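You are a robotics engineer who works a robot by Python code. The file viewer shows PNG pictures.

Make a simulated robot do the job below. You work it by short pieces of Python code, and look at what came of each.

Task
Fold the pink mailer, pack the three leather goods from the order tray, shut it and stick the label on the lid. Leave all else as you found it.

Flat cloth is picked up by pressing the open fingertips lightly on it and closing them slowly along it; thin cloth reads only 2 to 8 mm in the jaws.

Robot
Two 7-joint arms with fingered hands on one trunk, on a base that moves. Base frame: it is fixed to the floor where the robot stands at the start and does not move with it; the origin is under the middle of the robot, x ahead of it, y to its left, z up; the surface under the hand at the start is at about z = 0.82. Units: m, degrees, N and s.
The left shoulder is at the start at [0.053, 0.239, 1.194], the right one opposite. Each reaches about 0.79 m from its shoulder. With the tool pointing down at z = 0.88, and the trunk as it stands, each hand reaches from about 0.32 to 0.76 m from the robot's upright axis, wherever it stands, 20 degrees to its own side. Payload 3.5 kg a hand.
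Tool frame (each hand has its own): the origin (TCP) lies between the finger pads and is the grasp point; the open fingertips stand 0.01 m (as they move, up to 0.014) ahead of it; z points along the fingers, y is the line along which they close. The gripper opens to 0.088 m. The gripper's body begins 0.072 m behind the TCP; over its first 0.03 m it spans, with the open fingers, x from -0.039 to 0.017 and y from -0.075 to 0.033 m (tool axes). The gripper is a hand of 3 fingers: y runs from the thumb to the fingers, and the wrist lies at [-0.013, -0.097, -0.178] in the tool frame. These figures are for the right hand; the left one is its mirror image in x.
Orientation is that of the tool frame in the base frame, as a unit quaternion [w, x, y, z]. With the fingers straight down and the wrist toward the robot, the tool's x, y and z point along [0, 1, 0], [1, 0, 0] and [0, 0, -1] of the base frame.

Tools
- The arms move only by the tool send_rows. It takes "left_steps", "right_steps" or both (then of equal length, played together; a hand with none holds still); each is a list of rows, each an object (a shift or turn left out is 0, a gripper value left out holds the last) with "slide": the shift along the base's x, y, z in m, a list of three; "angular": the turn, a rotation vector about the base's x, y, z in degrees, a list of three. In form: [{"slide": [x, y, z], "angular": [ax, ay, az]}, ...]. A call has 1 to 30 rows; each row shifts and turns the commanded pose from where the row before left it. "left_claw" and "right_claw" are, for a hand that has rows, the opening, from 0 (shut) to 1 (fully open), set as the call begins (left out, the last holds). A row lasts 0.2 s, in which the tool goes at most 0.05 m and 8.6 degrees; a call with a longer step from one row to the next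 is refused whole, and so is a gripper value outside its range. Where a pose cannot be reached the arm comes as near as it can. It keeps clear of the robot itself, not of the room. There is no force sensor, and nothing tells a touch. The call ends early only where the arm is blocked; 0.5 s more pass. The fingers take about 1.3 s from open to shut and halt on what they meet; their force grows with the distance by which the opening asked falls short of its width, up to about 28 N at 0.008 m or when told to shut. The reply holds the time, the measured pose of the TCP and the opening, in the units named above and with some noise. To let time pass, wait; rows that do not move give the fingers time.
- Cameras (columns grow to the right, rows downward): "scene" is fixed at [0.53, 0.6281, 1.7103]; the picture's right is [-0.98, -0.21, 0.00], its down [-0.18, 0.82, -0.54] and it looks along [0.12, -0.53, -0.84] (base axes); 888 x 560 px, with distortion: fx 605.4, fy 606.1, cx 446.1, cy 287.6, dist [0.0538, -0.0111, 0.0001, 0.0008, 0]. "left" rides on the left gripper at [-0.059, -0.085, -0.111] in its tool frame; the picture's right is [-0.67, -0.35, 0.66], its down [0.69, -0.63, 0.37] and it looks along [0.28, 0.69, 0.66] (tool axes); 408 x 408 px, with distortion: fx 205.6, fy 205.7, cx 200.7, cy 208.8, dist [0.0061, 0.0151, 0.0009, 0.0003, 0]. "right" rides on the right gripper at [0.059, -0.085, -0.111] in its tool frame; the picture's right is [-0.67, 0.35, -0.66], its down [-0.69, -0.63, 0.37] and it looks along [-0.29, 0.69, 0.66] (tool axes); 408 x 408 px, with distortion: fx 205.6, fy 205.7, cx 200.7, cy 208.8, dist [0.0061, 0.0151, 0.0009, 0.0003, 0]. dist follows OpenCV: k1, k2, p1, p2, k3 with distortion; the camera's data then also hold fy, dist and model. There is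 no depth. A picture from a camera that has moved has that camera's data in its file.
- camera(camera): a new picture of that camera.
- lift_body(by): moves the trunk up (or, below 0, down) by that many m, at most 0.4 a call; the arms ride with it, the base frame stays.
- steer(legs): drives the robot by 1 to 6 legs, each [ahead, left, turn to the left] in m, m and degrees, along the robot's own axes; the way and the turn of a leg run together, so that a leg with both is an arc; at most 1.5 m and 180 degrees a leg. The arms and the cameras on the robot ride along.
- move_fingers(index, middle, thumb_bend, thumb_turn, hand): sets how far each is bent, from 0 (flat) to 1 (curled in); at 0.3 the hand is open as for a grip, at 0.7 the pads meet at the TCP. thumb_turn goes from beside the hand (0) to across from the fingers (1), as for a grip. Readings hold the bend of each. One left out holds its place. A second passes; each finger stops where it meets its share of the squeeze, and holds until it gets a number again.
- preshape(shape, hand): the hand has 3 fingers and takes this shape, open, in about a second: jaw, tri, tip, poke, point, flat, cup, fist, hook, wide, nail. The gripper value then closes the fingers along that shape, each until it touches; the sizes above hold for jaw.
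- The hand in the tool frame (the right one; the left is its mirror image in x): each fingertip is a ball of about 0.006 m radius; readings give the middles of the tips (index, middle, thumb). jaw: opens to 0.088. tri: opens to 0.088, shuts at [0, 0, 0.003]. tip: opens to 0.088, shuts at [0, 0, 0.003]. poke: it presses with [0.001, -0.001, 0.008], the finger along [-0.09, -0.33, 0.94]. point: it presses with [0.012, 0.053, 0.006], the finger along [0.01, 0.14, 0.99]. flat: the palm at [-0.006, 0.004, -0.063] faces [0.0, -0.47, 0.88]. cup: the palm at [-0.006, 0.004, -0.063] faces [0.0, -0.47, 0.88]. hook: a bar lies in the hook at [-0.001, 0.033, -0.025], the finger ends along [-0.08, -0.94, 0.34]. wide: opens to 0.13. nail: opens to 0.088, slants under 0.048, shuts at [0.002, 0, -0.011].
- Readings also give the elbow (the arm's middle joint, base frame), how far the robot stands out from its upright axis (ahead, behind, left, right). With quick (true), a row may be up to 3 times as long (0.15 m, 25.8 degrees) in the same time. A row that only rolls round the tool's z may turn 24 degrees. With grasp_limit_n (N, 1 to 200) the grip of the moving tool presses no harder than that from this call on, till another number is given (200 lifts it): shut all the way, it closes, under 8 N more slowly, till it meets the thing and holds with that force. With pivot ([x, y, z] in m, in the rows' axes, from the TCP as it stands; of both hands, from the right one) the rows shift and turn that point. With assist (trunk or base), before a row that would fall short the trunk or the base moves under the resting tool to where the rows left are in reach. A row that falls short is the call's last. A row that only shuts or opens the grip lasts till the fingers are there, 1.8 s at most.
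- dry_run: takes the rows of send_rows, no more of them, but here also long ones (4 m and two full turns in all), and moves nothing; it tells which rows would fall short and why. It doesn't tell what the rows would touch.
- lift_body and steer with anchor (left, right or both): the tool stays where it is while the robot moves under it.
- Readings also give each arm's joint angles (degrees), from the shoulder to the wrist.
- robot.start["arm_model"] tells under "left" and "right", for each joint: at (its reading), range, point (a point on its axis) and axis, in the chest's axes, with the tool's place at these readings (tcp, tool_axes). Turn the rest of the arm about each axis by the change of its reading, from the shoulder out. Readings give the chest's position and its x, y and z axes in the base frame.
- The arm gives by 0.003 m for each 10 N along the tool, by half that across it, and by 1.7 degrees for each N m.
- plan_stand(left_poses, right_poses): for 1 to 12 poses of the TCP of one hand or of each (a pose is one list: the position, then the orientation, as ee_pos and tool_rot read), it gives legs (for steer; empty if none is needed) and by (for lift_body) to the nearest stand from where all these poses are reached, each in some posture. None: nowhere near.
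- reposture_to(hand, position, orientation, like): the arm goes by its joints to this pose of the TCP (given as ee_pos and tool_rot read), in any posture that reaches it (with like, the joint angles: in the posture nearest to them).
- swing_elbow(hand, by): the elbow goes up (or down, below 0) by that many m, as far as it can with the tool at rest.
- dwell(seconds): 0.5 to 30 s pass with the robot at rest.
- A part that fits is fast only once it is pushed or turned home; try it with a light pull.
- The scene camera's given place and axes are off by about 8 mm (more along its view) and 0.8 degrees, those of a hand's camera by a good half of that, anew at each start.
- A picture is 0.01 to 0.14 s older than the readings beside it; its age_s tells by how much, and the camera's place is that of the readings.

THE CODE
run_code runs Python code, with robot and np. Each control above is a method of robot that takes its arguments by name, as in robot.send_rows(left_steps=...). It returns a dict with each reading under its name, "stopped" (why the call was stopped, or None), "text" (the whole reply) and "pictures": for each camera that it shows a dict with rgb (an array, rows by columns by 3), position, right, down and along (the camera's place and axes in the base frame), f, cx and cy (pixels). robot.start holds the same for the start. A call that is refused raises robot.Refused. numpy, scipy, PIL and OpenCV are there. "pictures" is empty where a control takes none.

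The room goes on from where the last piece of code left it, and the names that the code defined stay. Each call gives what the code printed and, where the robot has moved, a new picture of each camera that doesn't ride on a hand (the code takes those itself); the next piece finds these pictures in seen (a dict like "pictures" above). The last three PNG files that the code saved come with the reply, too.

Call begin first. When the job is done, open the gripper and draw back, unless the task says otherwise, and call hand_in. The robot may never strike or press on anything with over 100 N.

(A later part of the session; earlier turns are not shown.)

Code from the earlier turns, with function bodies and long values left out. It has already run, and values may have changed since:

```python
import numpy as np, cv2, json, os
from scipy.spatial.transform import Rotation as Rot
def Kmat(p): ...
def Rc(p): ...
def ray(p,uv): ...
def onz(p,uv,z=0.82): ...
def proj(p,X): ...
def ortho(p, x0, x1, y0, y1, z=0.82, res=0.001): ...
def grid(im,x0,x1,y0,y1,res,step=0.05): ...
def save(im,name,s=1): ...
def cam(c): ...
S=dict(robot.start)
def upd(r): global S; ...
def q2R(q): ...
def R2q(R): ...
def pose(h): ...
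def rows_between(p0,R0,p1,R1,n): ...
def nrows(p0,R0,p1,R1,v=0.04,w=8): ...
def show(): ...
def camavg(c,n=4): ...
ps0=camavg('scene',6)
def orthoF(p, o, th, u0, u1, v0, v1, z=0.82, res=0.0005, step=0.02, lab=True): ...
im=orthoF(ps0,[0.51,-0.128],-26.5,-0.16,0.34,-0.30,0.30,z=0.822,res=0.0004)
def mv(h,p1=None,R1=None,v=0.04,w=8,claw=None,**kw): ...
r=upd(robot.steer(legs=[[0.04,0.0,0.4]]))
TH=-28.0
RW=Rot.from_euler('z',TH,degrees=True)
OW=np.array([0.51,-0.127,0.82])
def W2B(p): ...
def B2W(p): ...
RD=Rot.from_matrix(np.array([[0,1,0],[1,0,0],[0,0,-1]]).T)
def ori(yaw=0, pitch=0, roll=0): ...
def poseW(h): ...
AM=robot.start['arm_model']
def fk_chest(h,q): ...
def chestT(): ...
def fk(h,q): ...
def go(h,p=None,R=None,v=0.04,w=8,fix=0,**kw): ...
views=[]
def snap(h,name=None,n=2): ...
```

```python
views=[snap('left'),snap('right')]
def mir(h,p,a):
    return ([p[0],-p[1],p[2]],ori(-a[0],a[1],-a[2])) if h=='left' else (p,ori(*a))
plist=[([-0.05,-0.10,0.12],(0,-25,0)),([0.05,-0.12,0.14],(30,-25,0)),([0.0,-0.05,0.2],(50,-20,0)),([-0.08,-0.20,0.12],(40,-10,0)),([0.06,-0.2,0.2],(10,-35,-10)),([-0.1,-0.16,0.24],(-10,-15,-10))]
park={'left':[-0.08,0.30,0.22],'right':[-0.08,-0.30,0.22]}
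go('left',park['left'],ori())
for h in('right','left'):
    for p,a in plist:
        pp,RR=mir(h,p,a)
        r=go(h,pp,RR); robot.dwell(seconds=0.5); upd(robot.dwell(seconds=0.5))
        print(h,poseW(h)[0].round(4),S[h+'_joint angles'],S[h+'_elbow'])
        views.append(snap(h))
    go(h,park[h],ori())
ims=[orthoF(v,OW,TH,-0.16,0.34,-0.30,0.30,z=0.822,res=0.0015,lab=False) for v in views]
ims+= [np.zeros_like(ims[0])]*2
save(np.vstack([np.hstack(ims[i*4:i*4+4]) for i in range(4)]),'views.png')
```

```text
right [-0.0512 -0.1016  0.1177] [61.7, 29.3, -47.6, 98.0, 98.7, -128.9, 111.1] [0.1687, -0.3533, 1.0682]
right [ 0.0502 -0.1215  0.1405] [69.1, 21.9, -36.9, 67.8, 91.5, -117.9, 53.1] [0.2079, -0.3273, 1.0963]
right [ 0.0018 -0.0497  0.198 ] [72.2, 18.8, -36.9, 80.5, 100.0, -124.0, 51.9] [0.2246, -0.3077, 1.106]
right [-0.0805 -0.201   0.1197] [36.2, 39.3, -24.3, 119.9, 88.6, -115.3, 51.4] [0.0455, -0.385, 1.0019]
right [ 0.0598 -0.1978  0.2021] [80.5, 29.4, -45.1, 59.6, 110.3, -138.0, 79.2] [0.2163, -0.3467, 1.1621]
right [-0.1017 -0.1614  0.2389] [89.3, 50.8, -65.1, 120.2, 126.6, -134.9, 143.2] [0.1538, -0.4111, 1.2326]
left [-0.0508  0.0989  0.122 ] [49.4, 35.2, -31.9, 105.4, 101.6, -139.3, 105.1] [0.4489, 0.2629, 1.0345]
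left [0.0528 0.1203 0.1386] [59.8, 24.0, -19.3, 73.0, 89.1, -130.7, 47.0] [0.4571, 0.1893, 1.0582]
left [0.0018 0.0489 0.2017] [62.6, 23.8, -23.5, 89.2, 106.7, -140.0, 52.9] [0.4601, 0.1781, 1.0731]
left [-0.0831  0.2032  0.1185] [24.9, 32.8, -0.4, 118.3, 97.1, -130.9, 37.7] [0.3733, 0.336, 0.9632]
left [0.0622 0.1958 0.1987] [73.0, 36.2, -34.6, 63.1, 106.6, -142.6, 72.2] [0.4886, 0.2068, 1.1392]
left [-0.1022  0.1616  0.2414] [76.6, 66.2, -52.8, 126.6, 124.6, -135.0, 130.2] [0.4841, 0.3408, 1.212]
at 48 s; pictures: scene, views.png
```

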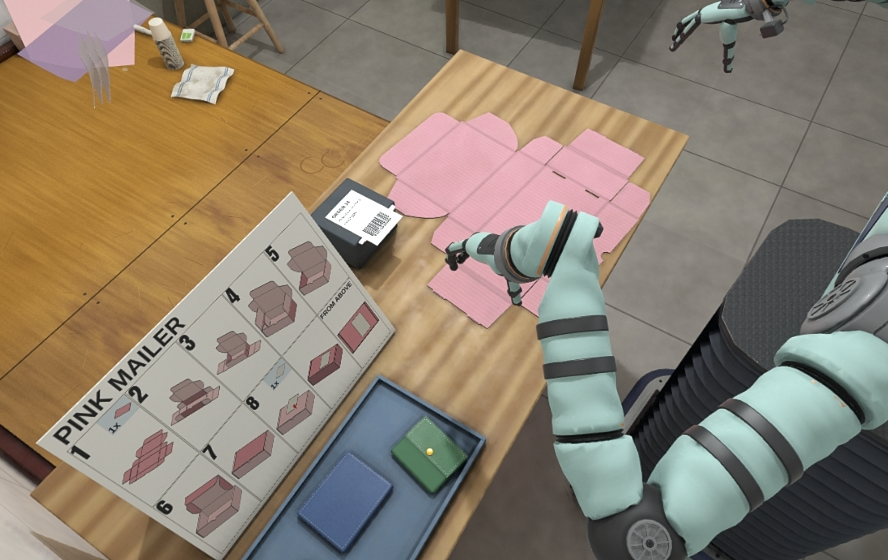

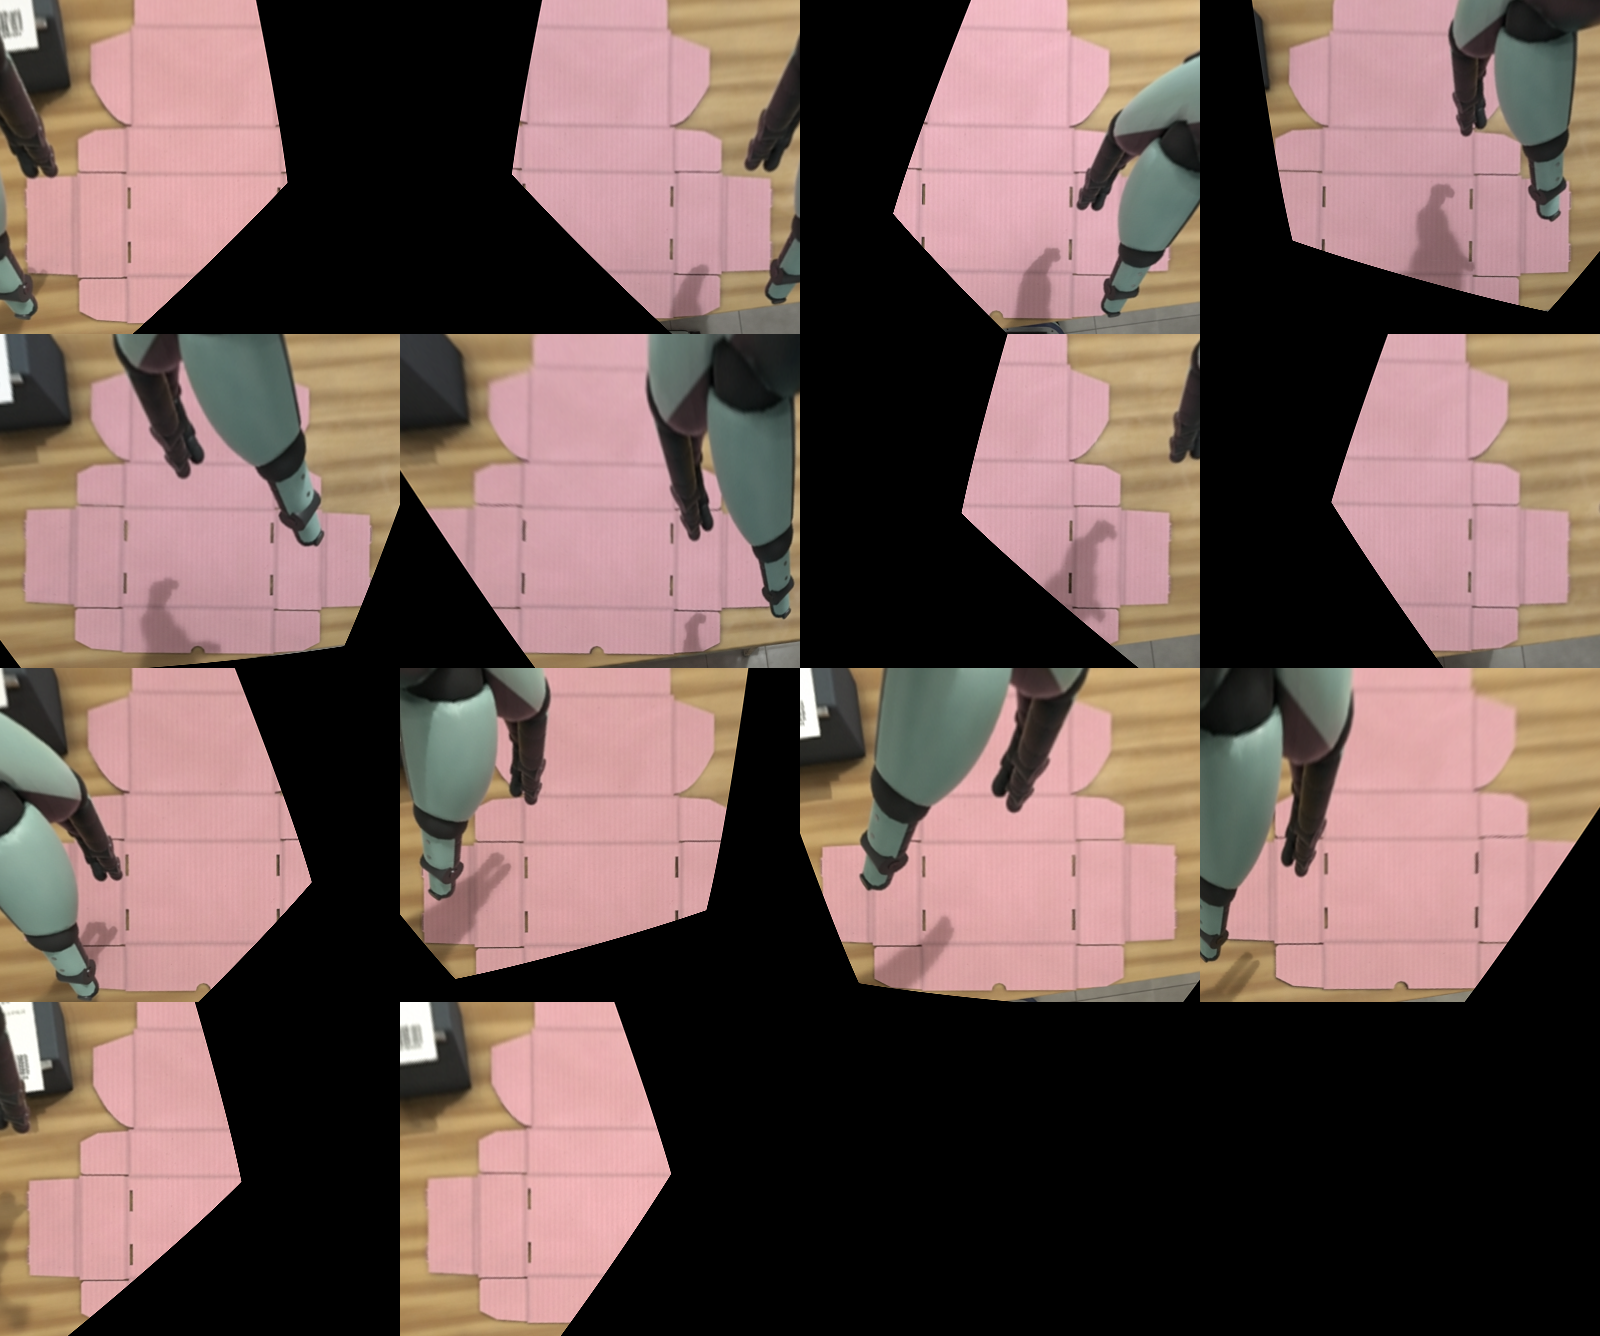

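```python
from scipy.optimize import least_squares
RES=0.0005; U0,U1,V0,V1=-0.19,0.39,-0.31,0.31
def rect(v,z=0.822): return orthoF(v,OW,TH,U0,U1,V0,V1,z=z,res=RES,lab=False)
def px(u,v): return (V1-v)/RES,(U1-u)/RES
ref=rect(ps0)
# features from first rectified picture (frame -26.5)
f0=[(39,109),(-38,111),(34,-108),(-43,-106),(76,113),(71,-112),(-74,117),(-79,-111),(142,104),(138,-106),(-133,5),(71,255),(-63,258),(60,-256),(-75,-253),(250,-167),(280,98),(278,-106),(124,181),(117,-183),(-121,186),(76,183),(68,-182),(-72,186),(338,-98),(338,88),(205,160),(200,-166)]
Rf=Rot.from_euler('z',-26.5,degrees=True)
feat=np.array([B2W(Rf.apply([a/1000,b/1000,0])+np.array([0.51,-0.128,0.822])) for a,b in f0])
def chan(im):
    f=im.astype(np.float32); 
    return np.dstack([f[...,2]*1.0,f[...,0]*0.5]).astype(np.float32)
obs=[]
hw=36; sw=22
cr=chan(ref)
for j,f in enumerate(feat):
    obs.append((-1,j,proj(ps0,W2B(f))[0]))
for i,v in enumerate(views):
    im=rect(v); ci=cv2.GaussianBlur(chan(im),(0,0),1.5)
    for j,f in enumerate(feat):
        c,r=px(f[0],f[1]); ci0,ri0=int(round(c)),int(round(r))
        T=cr[ri0-hw:ri0+hw+1,ci0-hw:ci0+hw+1]
        Wn=ci[ri0-hw-sw:ri0+hw+sw+1,ci0-hw-sw:ci0+hw+sw+1]
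        if Wn.shape[:2]!=(2*(hw+sw)+1,)*2: continue
        M=cv2.matchTemplate(Wn,T,cv2.TM_CCOEFF_NORMED)
        y,x=np.unravel_index(M.argmax(),M.shape)
        if M.max()<0.8 or x in(0,2*sw) or y in(0,2*sw): continue
        sub=im[ri0-hw+y-sw:ri0+hw+y-sw,ci0-hw+x-sw:ci0+hw+x-sw]
        if (sub.sum(2)<10).any(): continue
        dx=0.5*(M[y,x-1]-M[y,x+1])/(M[y,x-1]-2*M[y,x]+M[y,x+1]); dy=0.5*(M[y-1,x]-M[y+1,x])/(M[y-1,x]-2*M[y,x]+M[y+1,x])
        P=np.array([f[0]-(y-sw+dy)*RES,f[1]-(x-sw+dx)*RES,0.002])
        obs.append((i,j,proj(v,W2B(P))[0]))
print(len(obs))
def corr(p,x):
    q=dict(p); R0=Rc(p); R=Rot.from_rotvec(x[3:6]).as_matrix()@R0
    q['position']=np.array(p['position'])+R0.T@x[:3]; q['right'],q['down'],q['along']=R
    return q
ci_={'scene':0,'left':1,'right':2}
def resid(x):
    C=x[:18].reshape(3,6); P=x[18:].reshape(-1,3)
    vs={i:corr(v,C[ci_[v['cam']]]) for i,v in enumerate(views)}; vs[-1]=corr(ps0,C[0])
    PB=W2B(P); pr={i:proj(v,PB) for i,v in vs.items()}
    r=[ (pr[i][j]-uv)/0.5 for i,j,uv in obs]
    pri=[C[0,:3]/0.008,C[0,3:]/np.radians(0.8),C[1:,:3].ravel()/0.004,C[1:,3:].ravel()/np.radians(0.45),(P[:,2]-P[:8,2].mean())/0.002,(P[:,:2]-feat[:,:2]).ravel()/0.02]
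    return np.concatenate([np.ravel(r)]+pri)
x0=np.r_[np.zeros(18),feat.ravel()]
sol=least_squares(resid,x0,loss='soft_l1',x_scale=0.001)
CC=sol.x[:18].reshape(3,6); PF=sol.x[18:].reshape(-1,3)
np.set_printoptions(precision=4,suppress=True,linewidth=150)
print(CC[:,:3]*1000,np.degrees(CC[:,3:]))
rr=resid(sol.x)[:2*len(obs)].reshape(-1,2)*0.5
print('rms px',np.sqrt((rr**2).mean()),np.median(np.abs(rr)))
for j in range(len(PF)): print(f0[j],(PF[j]*1000).round(1),sum(o[1]==j for o in obs))
for i in range(-1,len(views)):
    k=[n for n,o in enumerate(obs) if o[0]==i]; print(i,len(k),rr[k].mean(0),rr[k].std(0))
```

```text
150
[[ -9.5772 -11.6045  -4.7249]
 [ -2.8444  -2.2279  15.1573]
 [  2.0533   1.522    3.6709]] [[ 0.3001 -0.0731 -0.6782]
 [-0.4439 -0.7113 -0.729 ]
 [ 0.3815  0.1209  0.2027]]
rms px 0.5261008990813845 0.22389459356870134
(39, 109) [ 46.3 107.3   0.6] 10
(-38, 111) [-31.  108.1   0.5] 10
(34, -108) [  44.9 -111.    -1.1] 10
(-43, -106) [ -33.4 -109.9   -0.7] 9
(76, 113) [ 84.3 111.   -0.1] 9
(71, -112) [  82.3 -114.7   -1.3] 9
(-74, 117) [-67.7 113.9   0.3] 8
(-79, -111) [ -69.9 -115.4   -1.1] 7
(142, 104) [151.7 102.7  -1.3] 3
(138, -106) [ 150.7 -108.5   -2.2] 4
(-133, 5) [-125.9    0.8    0.3] 5
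(71, 255) [ 77.2 254.5  -0.2] 2
(-63, 258) [-58.7 256.    1.2] 4
(60, -256) [  72.4 -259.2   -1. ] 6
(-75, -253) [ -64.4 -257.2    0. ] 5
(250, -167) [ 263.3 -167.5   -0.9] 2
(280, 98) [290.2  99.7  -0.3] 1
(278, -106) [ 290.3 -104.9   -0.3] 1
(124, 181) [131.8 180.9   0.1] 3
(117, -183) [ 129.7 -185.1   -0.4] 8
(-121, 186) [-116.2  183.     1. ] 5
(76, 183) [ 83.2 182.2   0.1] 6
(68, -182) [  79.8 -185.1   -1. ] 6
(-72, 186) [-66.6 183.1   0.8] 8
(338, -98) [343.  -86.4   6.2] 2
(338, 88) [348.1  91.2  -0.5] 2
(205, 160) [213.7 160.9  -0.3] 1
(200, -166) [ 213.9 -168.    -2. ] 4
-1 28 [-0.0002  0.0433] [0.1304 0.3491]
0 7 [-0.0323 -0.2587] [0.2346 0.1997]
1 7 [-0.414  -0.7302] [0.5812 0.9921]
2 6 [ 0.4988 -0.1884] [0.3727 0.7884]
3 7 [0.498  0.8175] [0.5909 1.0593]
4 16 [-0.3695 -0.2375] [0.3794 0.1413]
5 11 [0.4899 0.289 ] [0.3163 0.6878]
6 9 [-0.3083 -0.0755] [0.2278 0.1346]
7 8 [0.2016 0.6287] [0.143  0.1248]
8 5 [-0.2793  0.5846] [0.5372 0.3812]
9 10 [ 0.0144 -0.3256] [0.1673 0.1579]
10 12 [0.0016 0.561 ] [0.1727 0.341 ]
11 8 [ 0.1196 -0.1555] [0.2044 0.1583]
12 8 [-0.6615  0.1708] [0.4606 0.1924]
13 8 [ 0.4647 -0.1336] [0.0625 0.0693]
at 48 s; pictures: none, as the robot has not moved
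```

```python
def tips(h):
    p,R=pose(h); return R.apply(np.array(S[h+'_fingertips']))+p
def fixp(p): return corr(p,CC[ci_[p['cam']]])
ims=[]
upd(robot.dwell(seconds=0.5))
for h in('left','right'):
    v=snap(h); vf=fixp(v)
    im=cv2.resize(v['rgb'],None,fx=4,fy=4,interpolation=cv2.INTER_CUBIC)
    im=np.clip(im.astype(float)*1.6,0,255).astype(np.uint8)
    for q,col in((v,(255,0,0)),(vf,(0,255,0))):
        T=tips(h); uv=proj(q,T)
        for t,u in zip(T,uv):
            d=np.linalg.norm(t-q['position']); cv2.circle(im,tuple(((u+0.5)*4).round().astype(int).tolist()),int(4*205*0.006/d),col,1)
    ims.append(im[700:1500,500:1200] if h=='left' else im[700:1500,450:1150])
save(np.hstack(ims),'tips.png')
A=[]
for i in range(8):
    upd(robot.dwell(seconds=0.5)); A.append(S['left_ee_pos']+S['right_ee_pos']+S['chest position']+S['left_tool_rot'])
print(np.array(A))
```

```text
[[ 0.5815  0.1736  1.0417  0.2983 -0.3539  1.0409  0.0359  0.071   1.1934  0.      0.857   0.516  -0.001 ]
 [ 0.5815  0.1736  1.0417  0.2984 -0.354   1.0409  0.0359  0.0709  1.1934  0.      0.857   0.516  -0.001 ]
 [ 0.5815  0.1736  1.0417  0.2984 -0.354   1.0409  0.0359  0.0709  1.1934  0.      0.857   0.516  -0.001 ]
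 [ 0.5815  0.1736  1.0417  0.2984 -0.354   1.0409  0.0359  0.0709  1.1934  0.      0.857   0.516  -0.001 ]
 [ 0.5815  0.1736  1.0417  0.2984 -0.354   1.0409  0.0359  0.0709  1.1934  0.      0.857   0.516  -0.001 ]
 [ 0.5815  0.1736  1.0417  0.2984 -0.354   1.0409  0.0359  0.0709  1.1934  0.      0.857   0.516  -0.001 ]
 [ 0.5815  0.1736  1.0417  0.2984 -0.354   1.0409  0.0359  0.0709  1.1934  0.      0.857   0.516  -0.001 ]
 [ 0.5815  0.1736  1.0417  0.2984 -0.354   1.0409  0.0359  0.0709  1.1934  0.      0.857   0.516  -0.001 ]]
at 53 s; pictures: scene, tips.png
```

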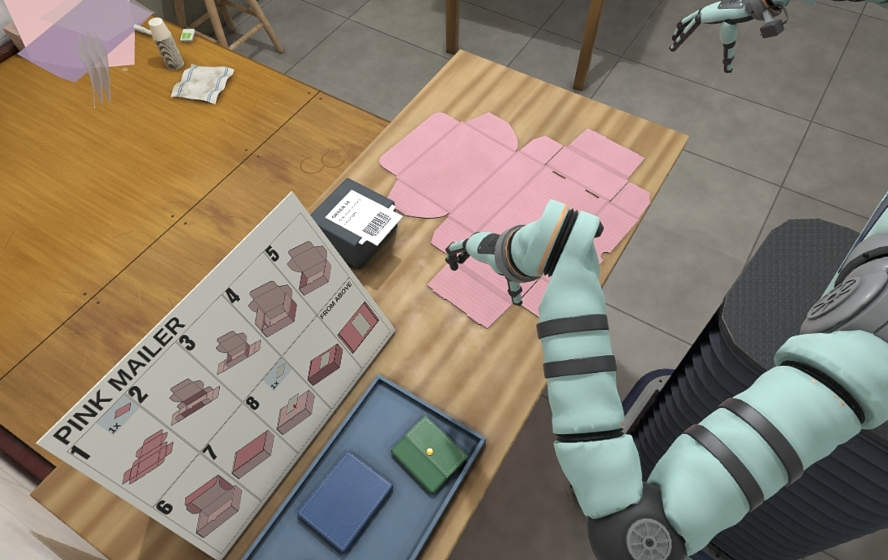

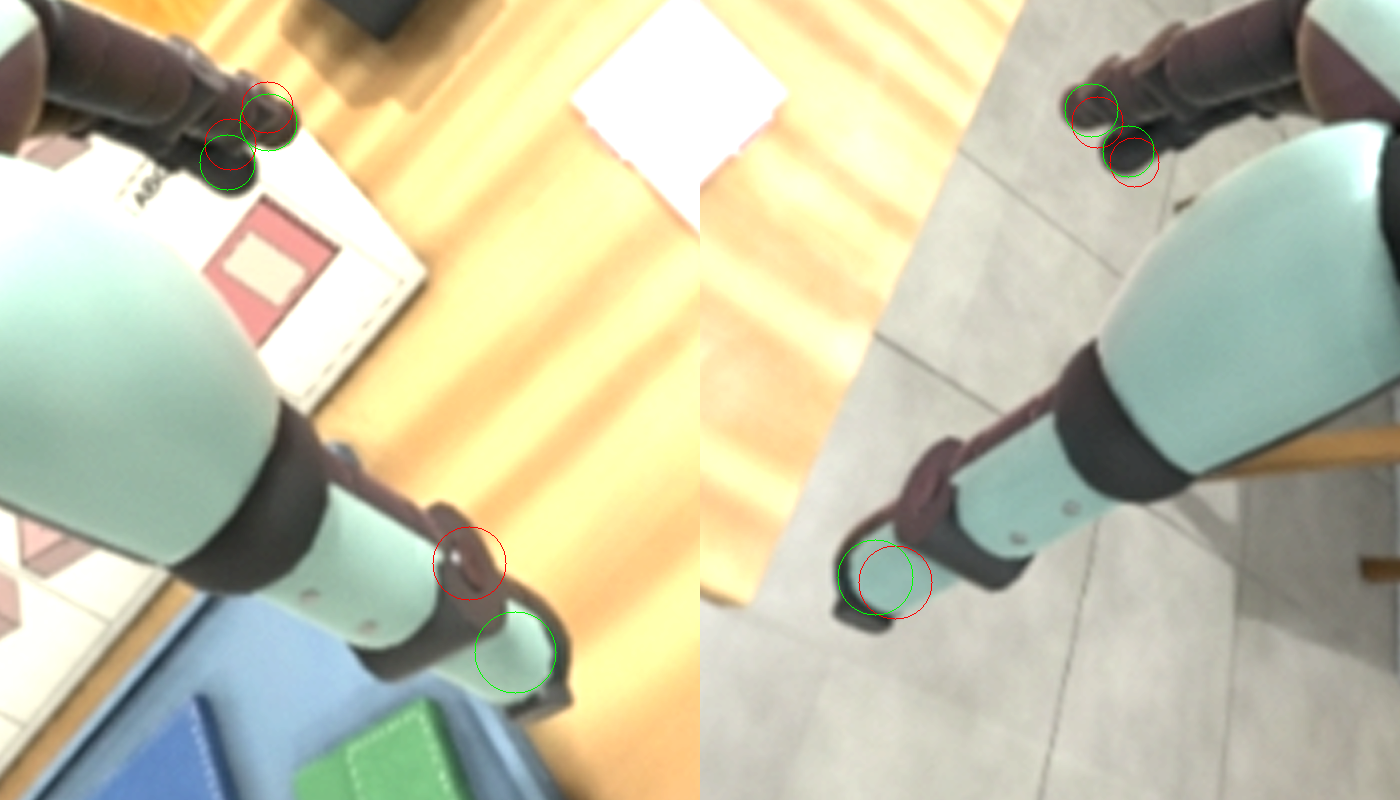

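```python
OW=W2B([0.0072,-0.0013,0]); TH=-28.5; RW=Rot.from_euler('z',TH,degrees=True)
print(OW)
ps0['cam']='scene'
def snapf(h,name=None,n=2): return fixp(snap(h,name,n))
a=orthoF(fixp(views[4]),OW,TH,-0.16,0.16,-0.27,0.0,z=0.82,res=0.00025,step=0.01)
save(a,'a.png')
a=orthoF(fixp(views[12]),OW,TH,0.0,0.36,0.0,0.27,z=0.82,res=0.00025,step=0.01)
save(a,'b.png')
a=orthoF(fixp(ps0),OW,TH,-0.25,0.45,-0.45,0.65,z=0.82,res=0.0007,step=0.05)
save(a,'c.png')
```

```text
[ 0.5157 -0.1315  0.82  ]
at 53 s; pictures: a.png, b.png, c.png
```

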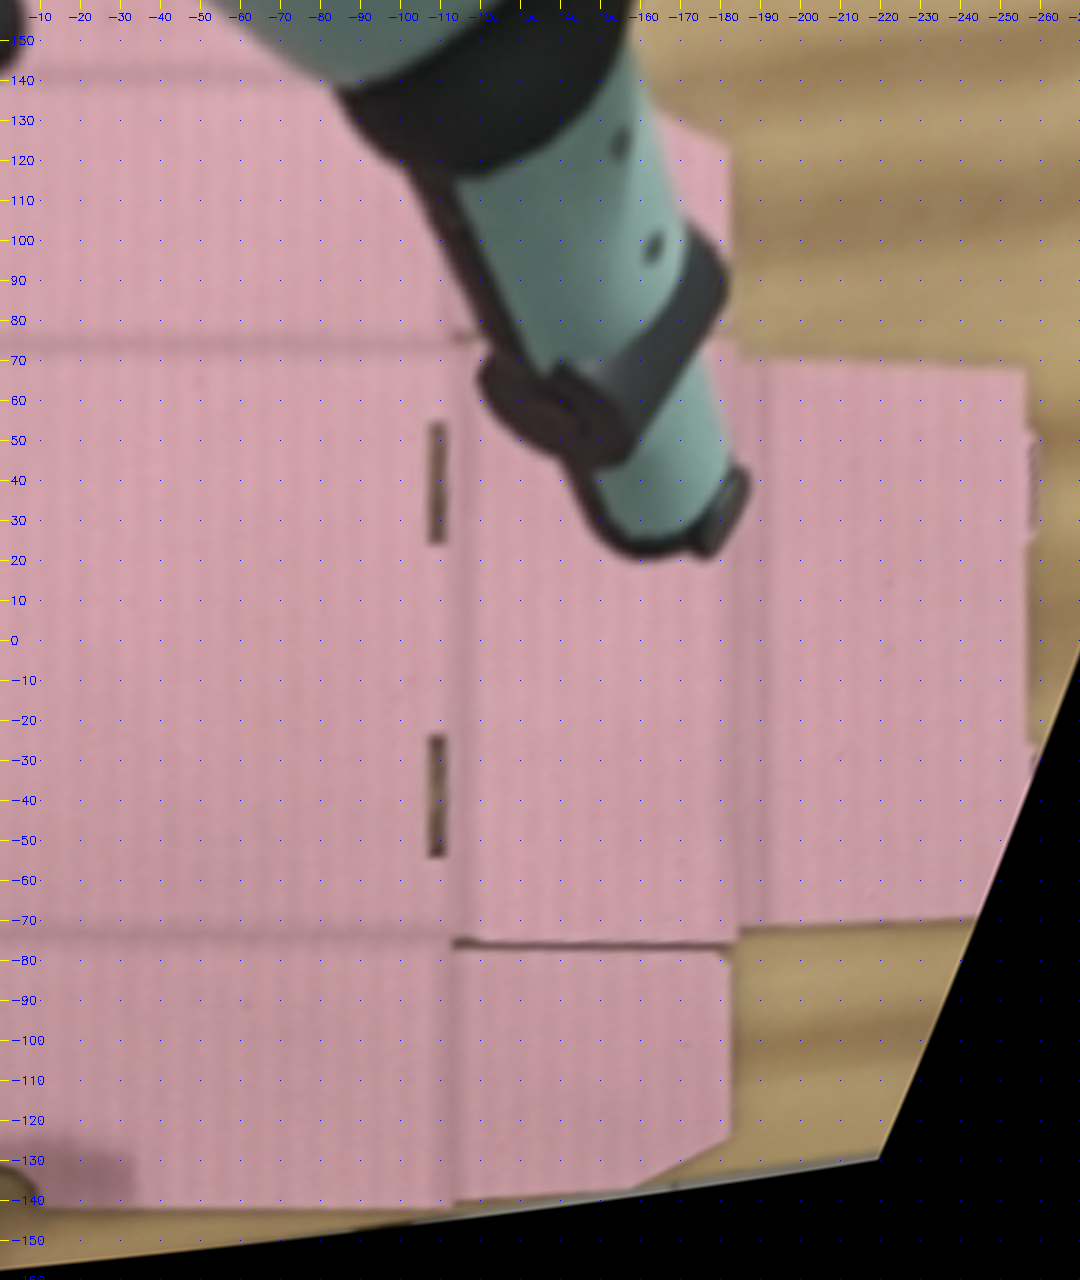

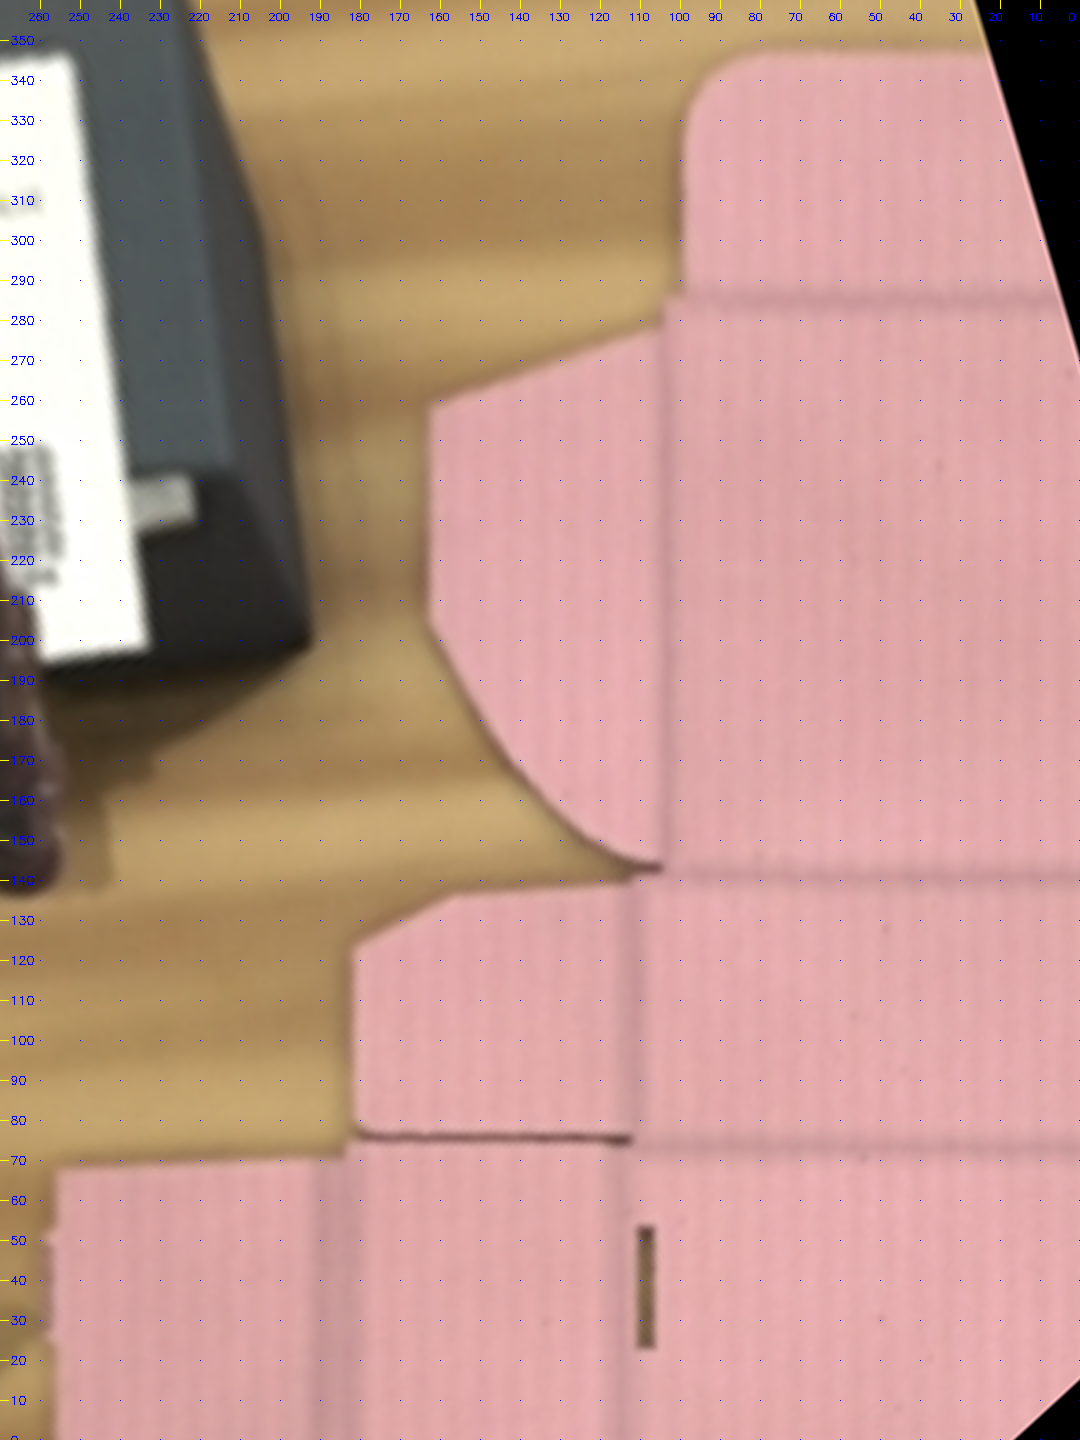

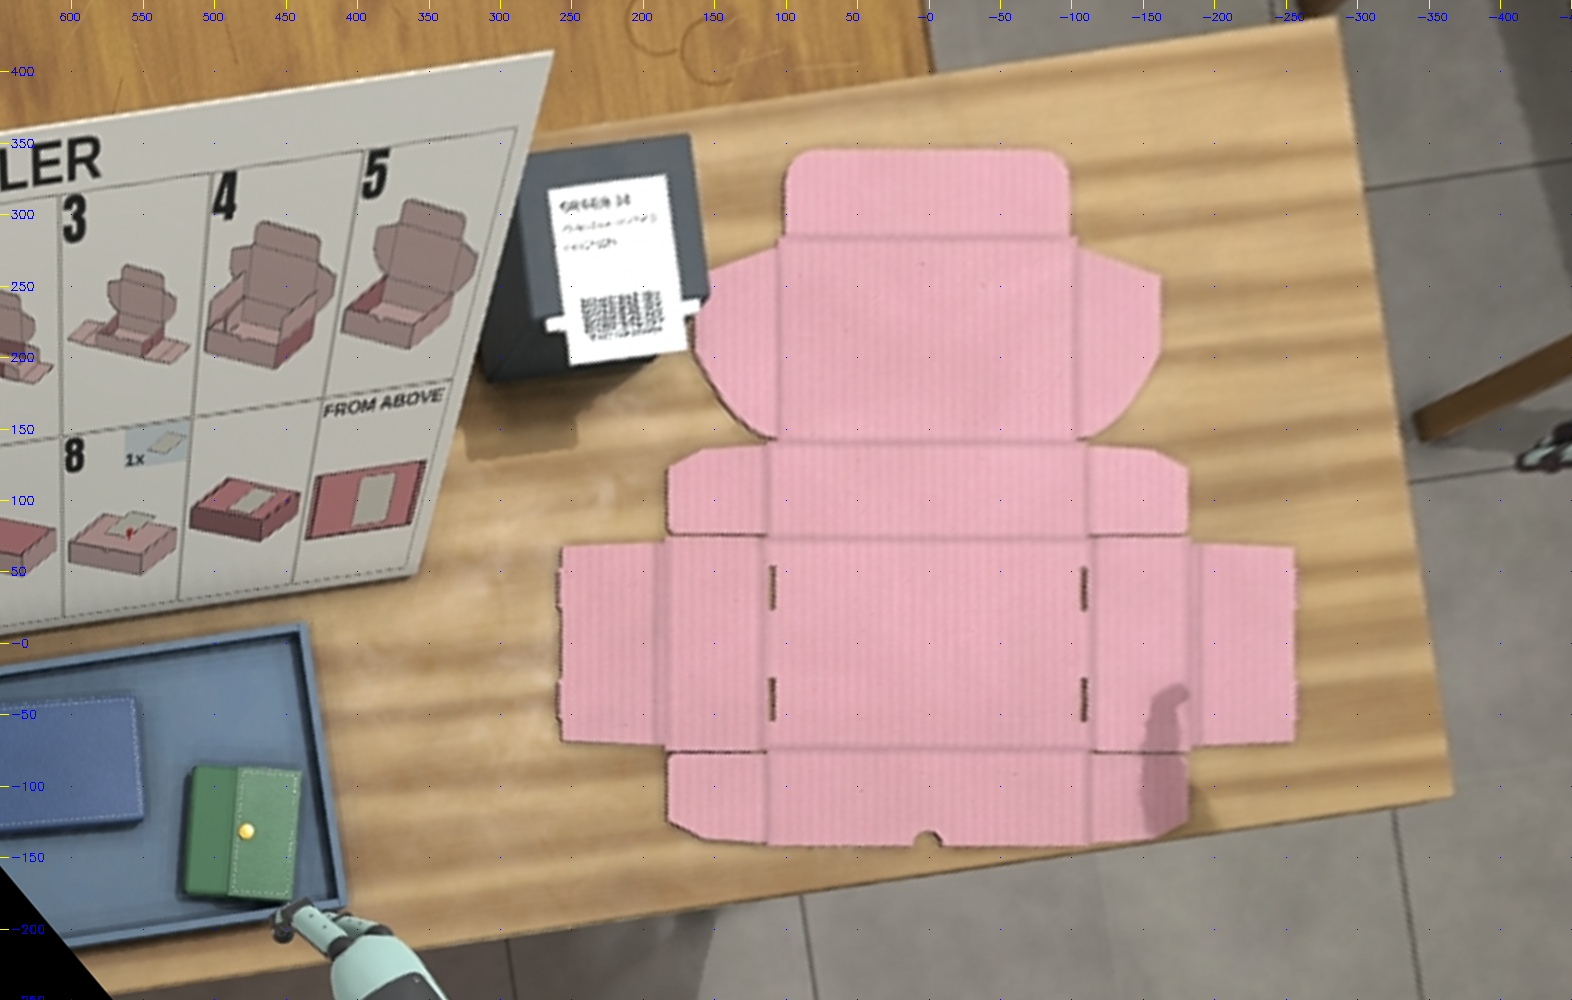

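```python
go('right',[0.0,-0.07,0.15],ori(50,0,0),fix=1)
go('left',[-0.02,0.10,0.18],ori(-25,35,0),fix=1)
show()
def toolview(v,h,y0=-0.1,y1=0.11,z0=-0.13,z1=0.03,x=0.0,res=0.0004):
    p,R=pose(h)
    ys=np.arange(y0,y1,res); zs=np.arange(z0,z1,res)
    Z,Y=np.meshgrid(zs,ys,indexing='ij')
    P=R.apply(np.c_[np.full(Y.size,x),Y.ravel(),Z.ravel()])+p
    uv=proj(v,P).astype(np.float32)
    im=cv2.remap(v['rgb'],uv[:,0].reshape(Y.shape),uv[:,1].reshape(Y.shape),cv2.INTER_CUBIC)
    for y in np.arange(np.ceil(y0/.01)*.01,y1,0.01):
        for z in np.arange(np.ceil(z0/.01)*.01,z1,0.01):
            cv2.circle(im,(int(round((y-y0)/res)),int(round((z-z0)/res))),2 if (abs(y)<1e-6 or abs(z)<1e-6) else 1,(255,0,0),-1)
    return im
ims=[]
for sh,cl in [('jaw',1),('jaw',0),('nail',0.5),('nail',0),('poke',None),('point',None),('flat',None),('hook',None),('wide',None)]:
    upd(robot.preshape(shape=sh,hand='right'))
    if cl is not None: upd(robot.send_rows(right_steps=[{}]*6,right_claw=cl))
    print(sh,cl,S['right_bend'],S['right_fingertips'],S['right_gripper_width'])
    v=snapf('left'); im=toolview(v,'right'); cv2.putText(im,f'{sh} {cl}',(5,20),0,0.6,(255,255,0),2); ims.append(im)
save(np.vstack([np.hstack(ims[i*3:i*3+3]) for i in range(3)]),'shapes.png')
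save(v['rgb'],'l.png',2)
```

```text
left [0.5459, -0.0346, 0.9985] [0.287, 0.906, 0.296, 0.094] w 0.0879 J [20.2, 37.1, -17.5, 127.6, 38.9, -61.3, 39.1] el [0.3572, 0.3633, 0.9615]
right [0.4818, -0.1943, 0.9707] [0.0, 0.562, 0.827, 0.004] w 0.0877 J [56.3, 29.7, -37.5, 98.0, 80.0, -91.4, 36.1] el [0.1489, -0.358, 1.0461]
t 57.7 base [0.0323, 0.0755, -27.9] chest [0.0363, 0.0709, 1.1931] stopped None
jaw 1 [0.3, 0.3, 0.3, 0.97] [[0.0045, 0.0487, 0.002], [-0.0093, 0.0502, 0.0036], [0.0005, -0.0508, 0.001]] 0.0877
jaw 0 [0.72, 0.72, 0.75, 1.0] [[0.0048, -0.002, 0.0023], [-0.0097, -0.0006, 0.0015], [-0.0016, 0.001, -0.0007]] 0.0
nail 0.5 [0.57, 0.93, 0.38, 1.0] [[0.001, 0.0284, -0.0112], [-0.0074, -0.0026, -0.0391], [0.0006, -0.0295, -0.0116]] 0.0438
nail 0 [0.76, 0.99, 0.55, 1.0] [[0.004, 0.0017, -0.0105], [-0.007, -0.0021, -0.0461], [0.0015, -0.0048, -0.0107]] 0.0
poke None [0.66, 0.89, 1.0, 0.93] [[0.001, 0.006, 0.004], [-0.0072, -0.0025, -0.0356], [0.0099, 0.0019, -0.0322]] 0.0
point None [0.27, 0.98, 0.01, 0.36] [[0.0107, 0.0545, -0.0004], [-0.0082, -0.0056, -0.0462], [0.0204, 0.0331, -0.0195]] 0.0
flat None [0.02, 0.05, 0.34, 0.2] [[0.0096, 0.0801, -0.0197], [-0.0089, 0.0848, -0.0112], [0.0352, 0.0472, -0.0398]] 0.0806
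hook None [0.58, 0.48, 0.34, 0.13] [[0.0068, 0.0298, -0.0136], [-0.0093, 0.0335, -0.0068], [0.0407, 0.0419, -0.0361]] 0.0397
wide None [0.14, 0.17, 0.0, 0.79] [[0.0049, 0.0703, -0.012], [-0.0085, 0.0685, -0.0104], [0.0052, -0.0663, -0.0083]] 0.1083
at 83 s; pictures: scene, shapes.png, l.png
```

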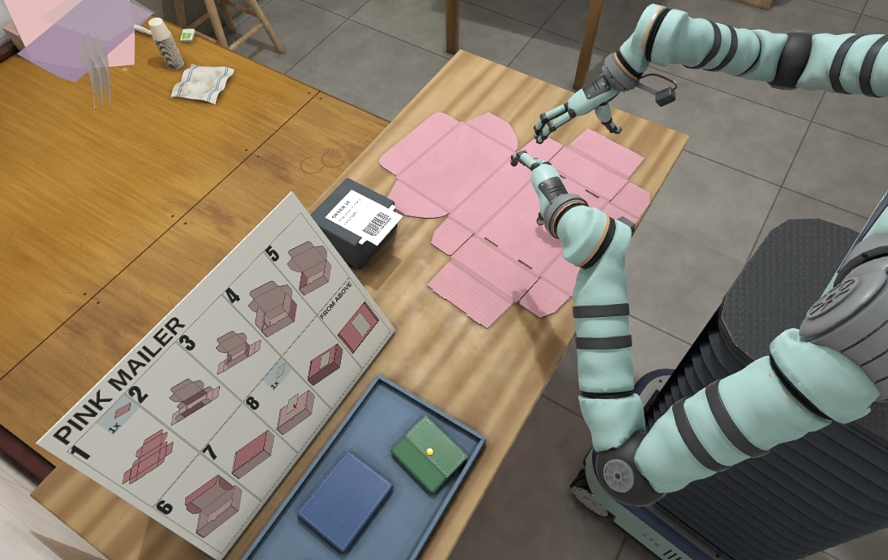

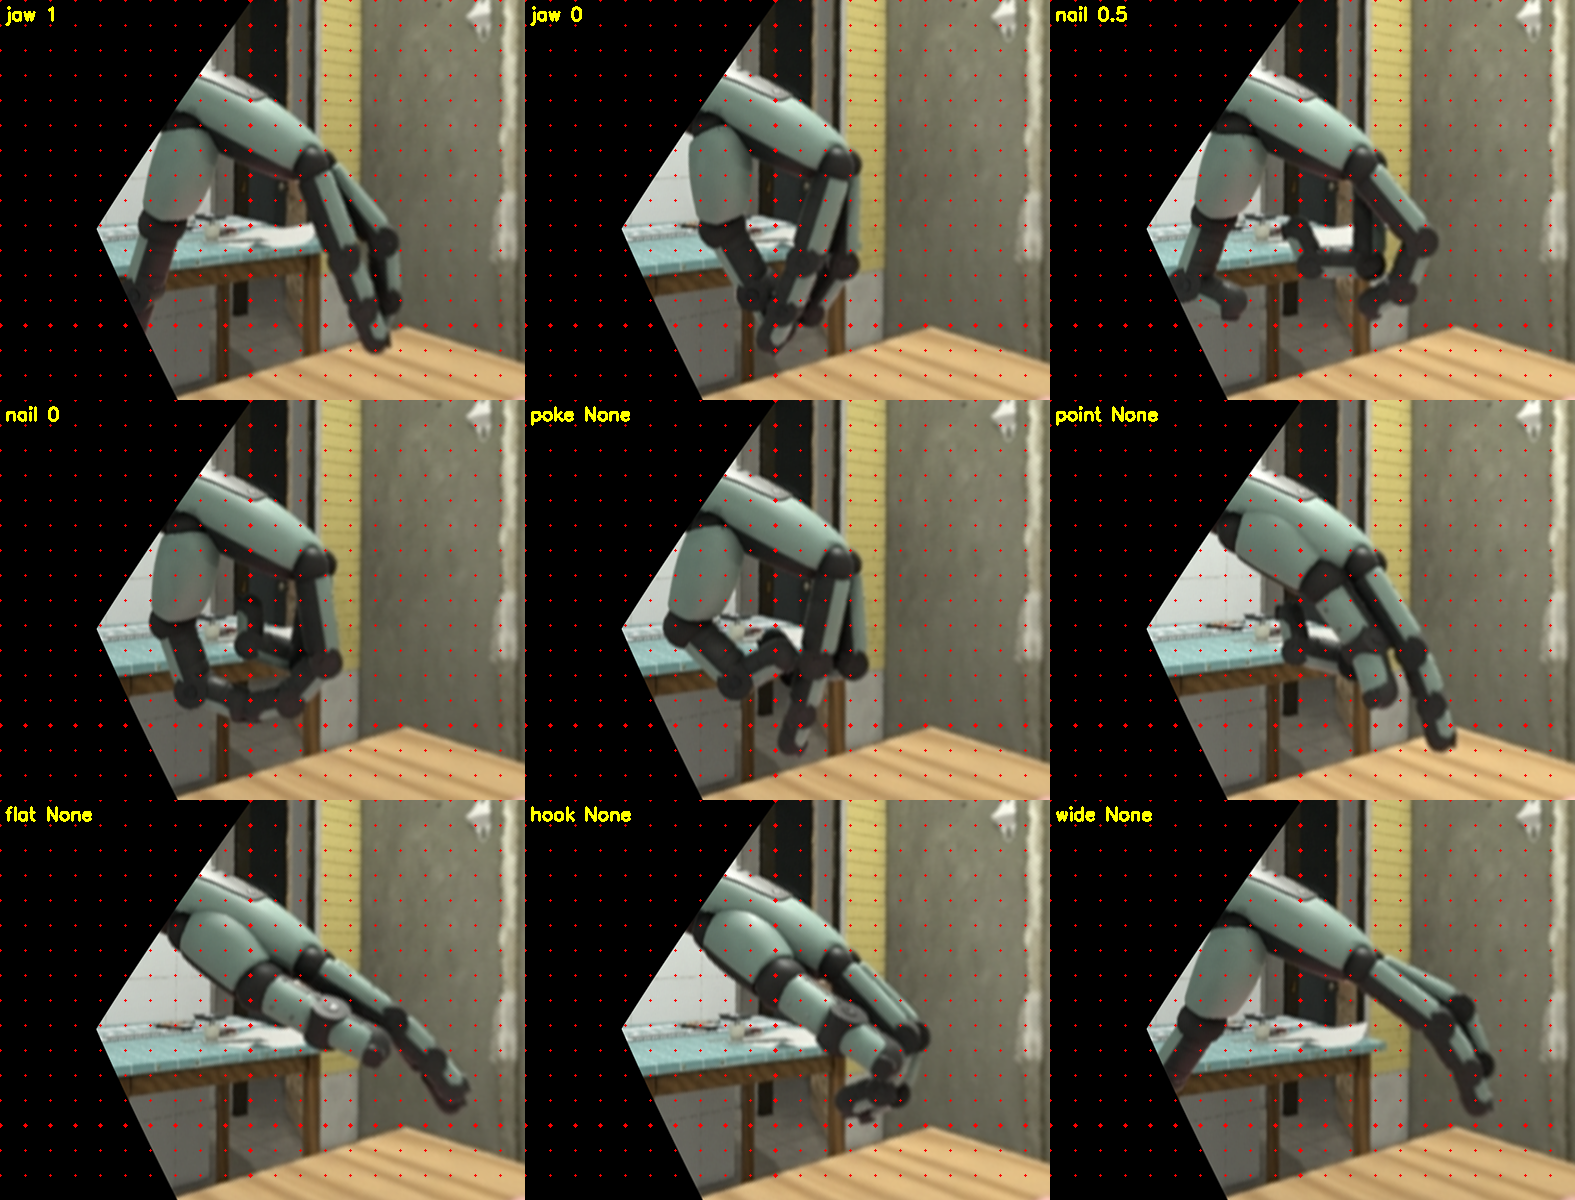

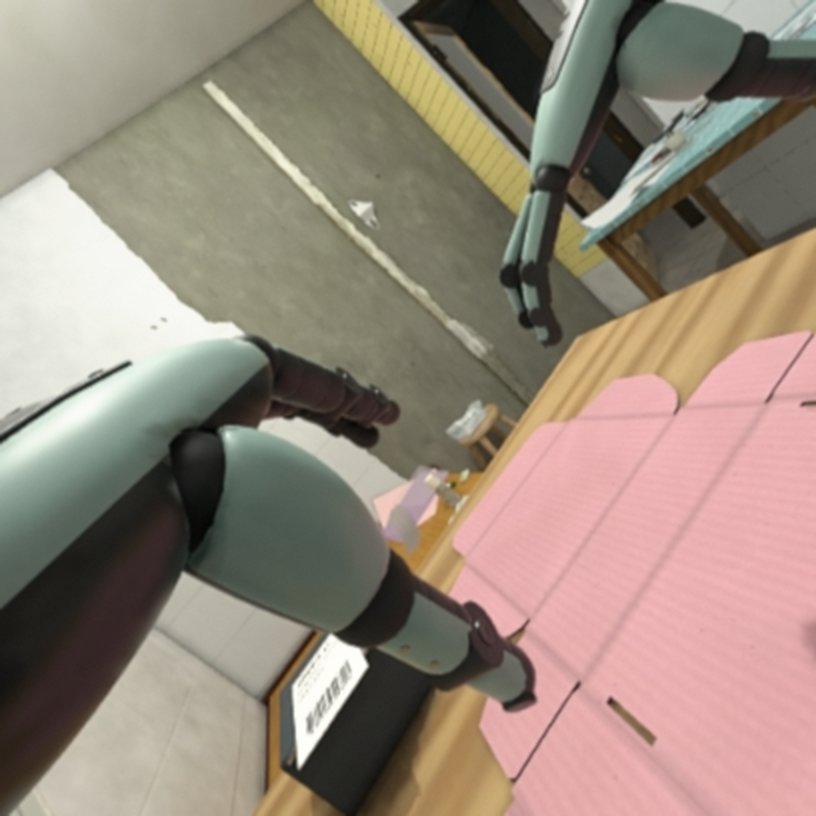

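```python
upd(robot.preshape(shape='nail',hand='right'))
go('right',[-0.08,-0.25,0.16],ori(0,0,0))
upd(robot.preshape(shape='poke',hand='left'))
def tipsW(h): return B2W(tips(h))
def tipgo(h,k,p,R,**kw):
    t=np.array(S[h+'_fingertips'][k]) if isinstance(k,int) else np.array(k)
    return go(h,np.array(p)-R.apply(t),R,**kw)
def step(h,d,n=1,**kw):
    d=RW.apply(np.array(d,float))/n
    return upd(robot.send_rows(**{h+'_steps':[{'slide':d.tolist()}]*n},**kw))
tipgo('left',0,[0.0,0.04,0.05],ori(-50,0,0))
tipgo('left',0,[0.0,0.04,0.014],ori(-50,0,0),v=0.015,fix=1)
print(tipsW('left')[0],poseW('left')[0])
for i in range(11):
    r=step('left',[0,0,-0.001])
    print(i,tipsW('left')[0],poseW('left')[0],S['left_fingertips'][0],r['stopped'],S['time'])
    if tipsW('left')[0][2]-(0.014-0.001*(i+1))>0.003: break
print(r['text'])
```

```text
[0.0006 0.0403 0.0145] [0.0024 0.042  0.017 ]
0 [0.0009 0.0407 0.014 ] [0.0028 0.0424 0.0165] [-0.0025, 0.0001, 0.0025] None 91.5
1 [0.0018 0.041  0.0117] [0.0036 0.0427 0.0142] [-0.0025, 0.0001, 0.0025] None 91.9
2 [0.0007 0.0401 0.0126] [0.0025 0.0418 0.0151] [-0.0025, 0.0001, 0.0025] None 92.3
3 [0.0016 0.0405 0.0103] [0.0034 0.0422 0.0128] [-0.0025, 0.0001, 0.0025] None 92.8
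4 [0.0013 0.0399 0.0101] [0.003  0.0419 0.0119] [-0.0026, 0.0005, 0.0018] None 93.4
5 [0.002  0.0404 0.0092] [0.0028 0.0422 0.0121] [-0.0017, 0.0008, 0.0029] None 94.1
6 [0.0007 0.0412 0.0101] [0.0039 0.0409 0.0118] [-0.0023, -0.0023, 0.0017] None 94.7
time: 94.7
left_ee_pos: [0.5387, -0.0974, 0.8318]
left_tool_rot: [0.002, 0.995, 0.099, 0.001]
left_gripper_width: 0.0
left_shape: poke
left_bend: [0.72, 0.93, 1.0, 1.0]
left_fingertips: [[-0.0023, -0.0023, 0.0017], [0.0079, -0.003, -0.0404], [-0.0046, -0.0033, -0.035]]
left_joint angles: [43.5, 33.4, -42.3, 88.6, 71.7, -67.9, 12.9]
left_elbow: [0.4289, 0.2708, 1.0033]
right_ee_pos: [0.3257, -0.3148, 0.9807]
right_tool_rot: [0.002, 0.86, 0.51, 0.0]
right_gripper_width: 0.0858
right_shape: nail
right_bend: [0.3, 0.93, 0.24, 0.99]
right_fingertips: [[0.0003, 0.0483, 0.0018], [-0.0063, -0.0022, -0.0394], [-0.0002, -0.0516, 0.0006]]
right_joint angles: [39.6, 55.6, -31.0, 133.0, 78.2, -117.7, 101.4]
right_elbow: [0.0096, -0.4338, 1.0687]
left joints allow a turn about the tool's z of: [90.0, -120.0]
trunk travel left (down, up): [-0.269, 0.186]
robot x, y, heading: [0.0324, 0.0754, -27.9]
stands out: [0.559, 0.264, 0.437, 0.532]
chest position: [0.035, 0.0706, 1.1934]
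chest axes: [[0.8803, -0.4649, -0.0948], [0.4671, 0.8842, 0.0005], [0.0836, -0.0447, 0.9955]]
at 95 s; pictures: scene
```

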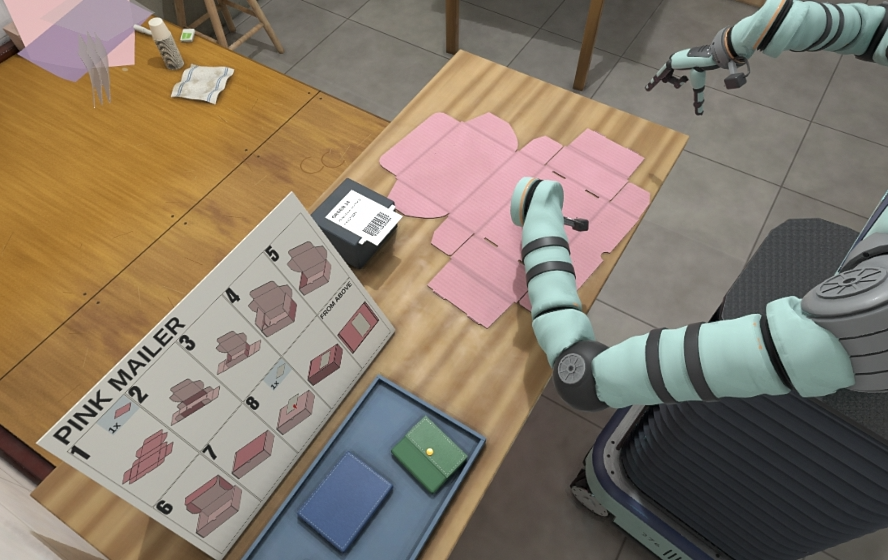

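```python
for i in range(3):
    upd(robot.dwell(seconds=0.5)); print(tipsW('left')[0],poseW('left')[0],S['left_fingertips'][0],S['left_bend'])
go('right',[-0.06,-0.10,0.05],ori(30,10,0))
upd(robot.dwell(seconds=1)); print(tipsW('left')[0],poseW('left')[0],S['left_fingertips'][0],S['left_bend'])
v=snapf('right')
def vcam(v,target,fov=40,size=800,up=(0,0,1)):
    # virtual upright camera at the same place, looking at target (W)
    o=np.array(v['position']); a=W2B(target)-o; a/=np.linalg.norm(a)
    r=np.cross(a,RW.apply(up)); r/=np.linalg.norm(r); d=np.cross(a,r)
    f=size/2/np.tan(np.radians(fov/2))
    q=dict(position=o,right=r,down=d,along=a,f=f,fy=f,cx=size/2,cy=size/2,dist=np.zeros(5))
    X,Y=np.meshgrid(np.arange(size),np.arange(size))
    D=((X.ravel()-size/2)/f)[:,None]*r+((Y.ravel()-size/2)/f)[:,None]*d+a
    uv=fproj(v,o+D).astype(np.float32)
    q['rgb']=cv2.remap(v['rgb'],uv[:,0].reshape(X.shape),uv[:,1].reshape(X.shape),cv2.INTER_CUBIC)
    return q
def fproj(p,X):
    c=(np.asarray(X,float).reshape(-1,3)-np.array(p['position']))@Rc(p).T
    z=np.maximum(c[:,2],1e-4); x=c[:,0]/z; y=c[:,1]/z; r2=x*x+y*y; k1,k2,p1,p2,k3=p['dist']
    f=1+k1*r2+k2*r2*r2
    xd=x*f+2*p1*x*y+p2*(r2+2*x*x); yd=y*f+p1*(r2+2*y*y)+2*p2*x*y
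    uv=np.c_[p['f']*xd+p['cx'],p.get('fy',p['f'])*yd+p['cy']]; uv[(c[:,2]<0.005)|(r2>4)]=-1e4
    return uv
proj=fproj
def drawtips(q,h,col=(0,255,0)):
    for t in tips(h):
        u=proj(q,t)[0]; d=(t-q['position'])@q['along']
        if d>0.01 and abs(u).max()<5000: cv2.circle(q['rgb'],tuple(u.round().astype(int).tolist()),int(q['f']*0.006/d),col,1)
q=vcam(v,tipsW('left')[0],30); drawtips(q,'left')
t=tipsW('left')[0]
for z in(-0.002,0,0.002,0.004): cv2.circle(q['rgb'],tuple(proj(q,W2B([t[0],t[1],z]))[0].round().astype(int).tolist()),2,(255,0,0),-1)
save(q['rgb'],'a.png'); save(v['rgb'],'r.png',2)
```

```text
[0.0012 0.0406 0.009 ] [0.0031 0.0412 0.0107] [-0.0018, -0.0007, 0.0017] [0.72, 0.93, 1.0, 1.0]
[-0.0008  0.0401  0.011 ] [0.0017 0.0408 0.0115] [-0.0024, -0.0011, 0.0005] [0.72, 0.93, 1.0, 1.0]
[-0.0042  0.0433  0.01  ] [0.0021 0.0404 0.0089] [-0.003, -0.0062, -0.0011] [0.74, 0.93, 1.0, 1.0]
[0.0009 0.0394 0.0091] [0.0024 0.041  0.0118] [-0.0022, 0.0003, 0.0027] [0.71, 0.93, 1.0, 1.0]
at 99 s; pictures: scene, a.png, r.png
```

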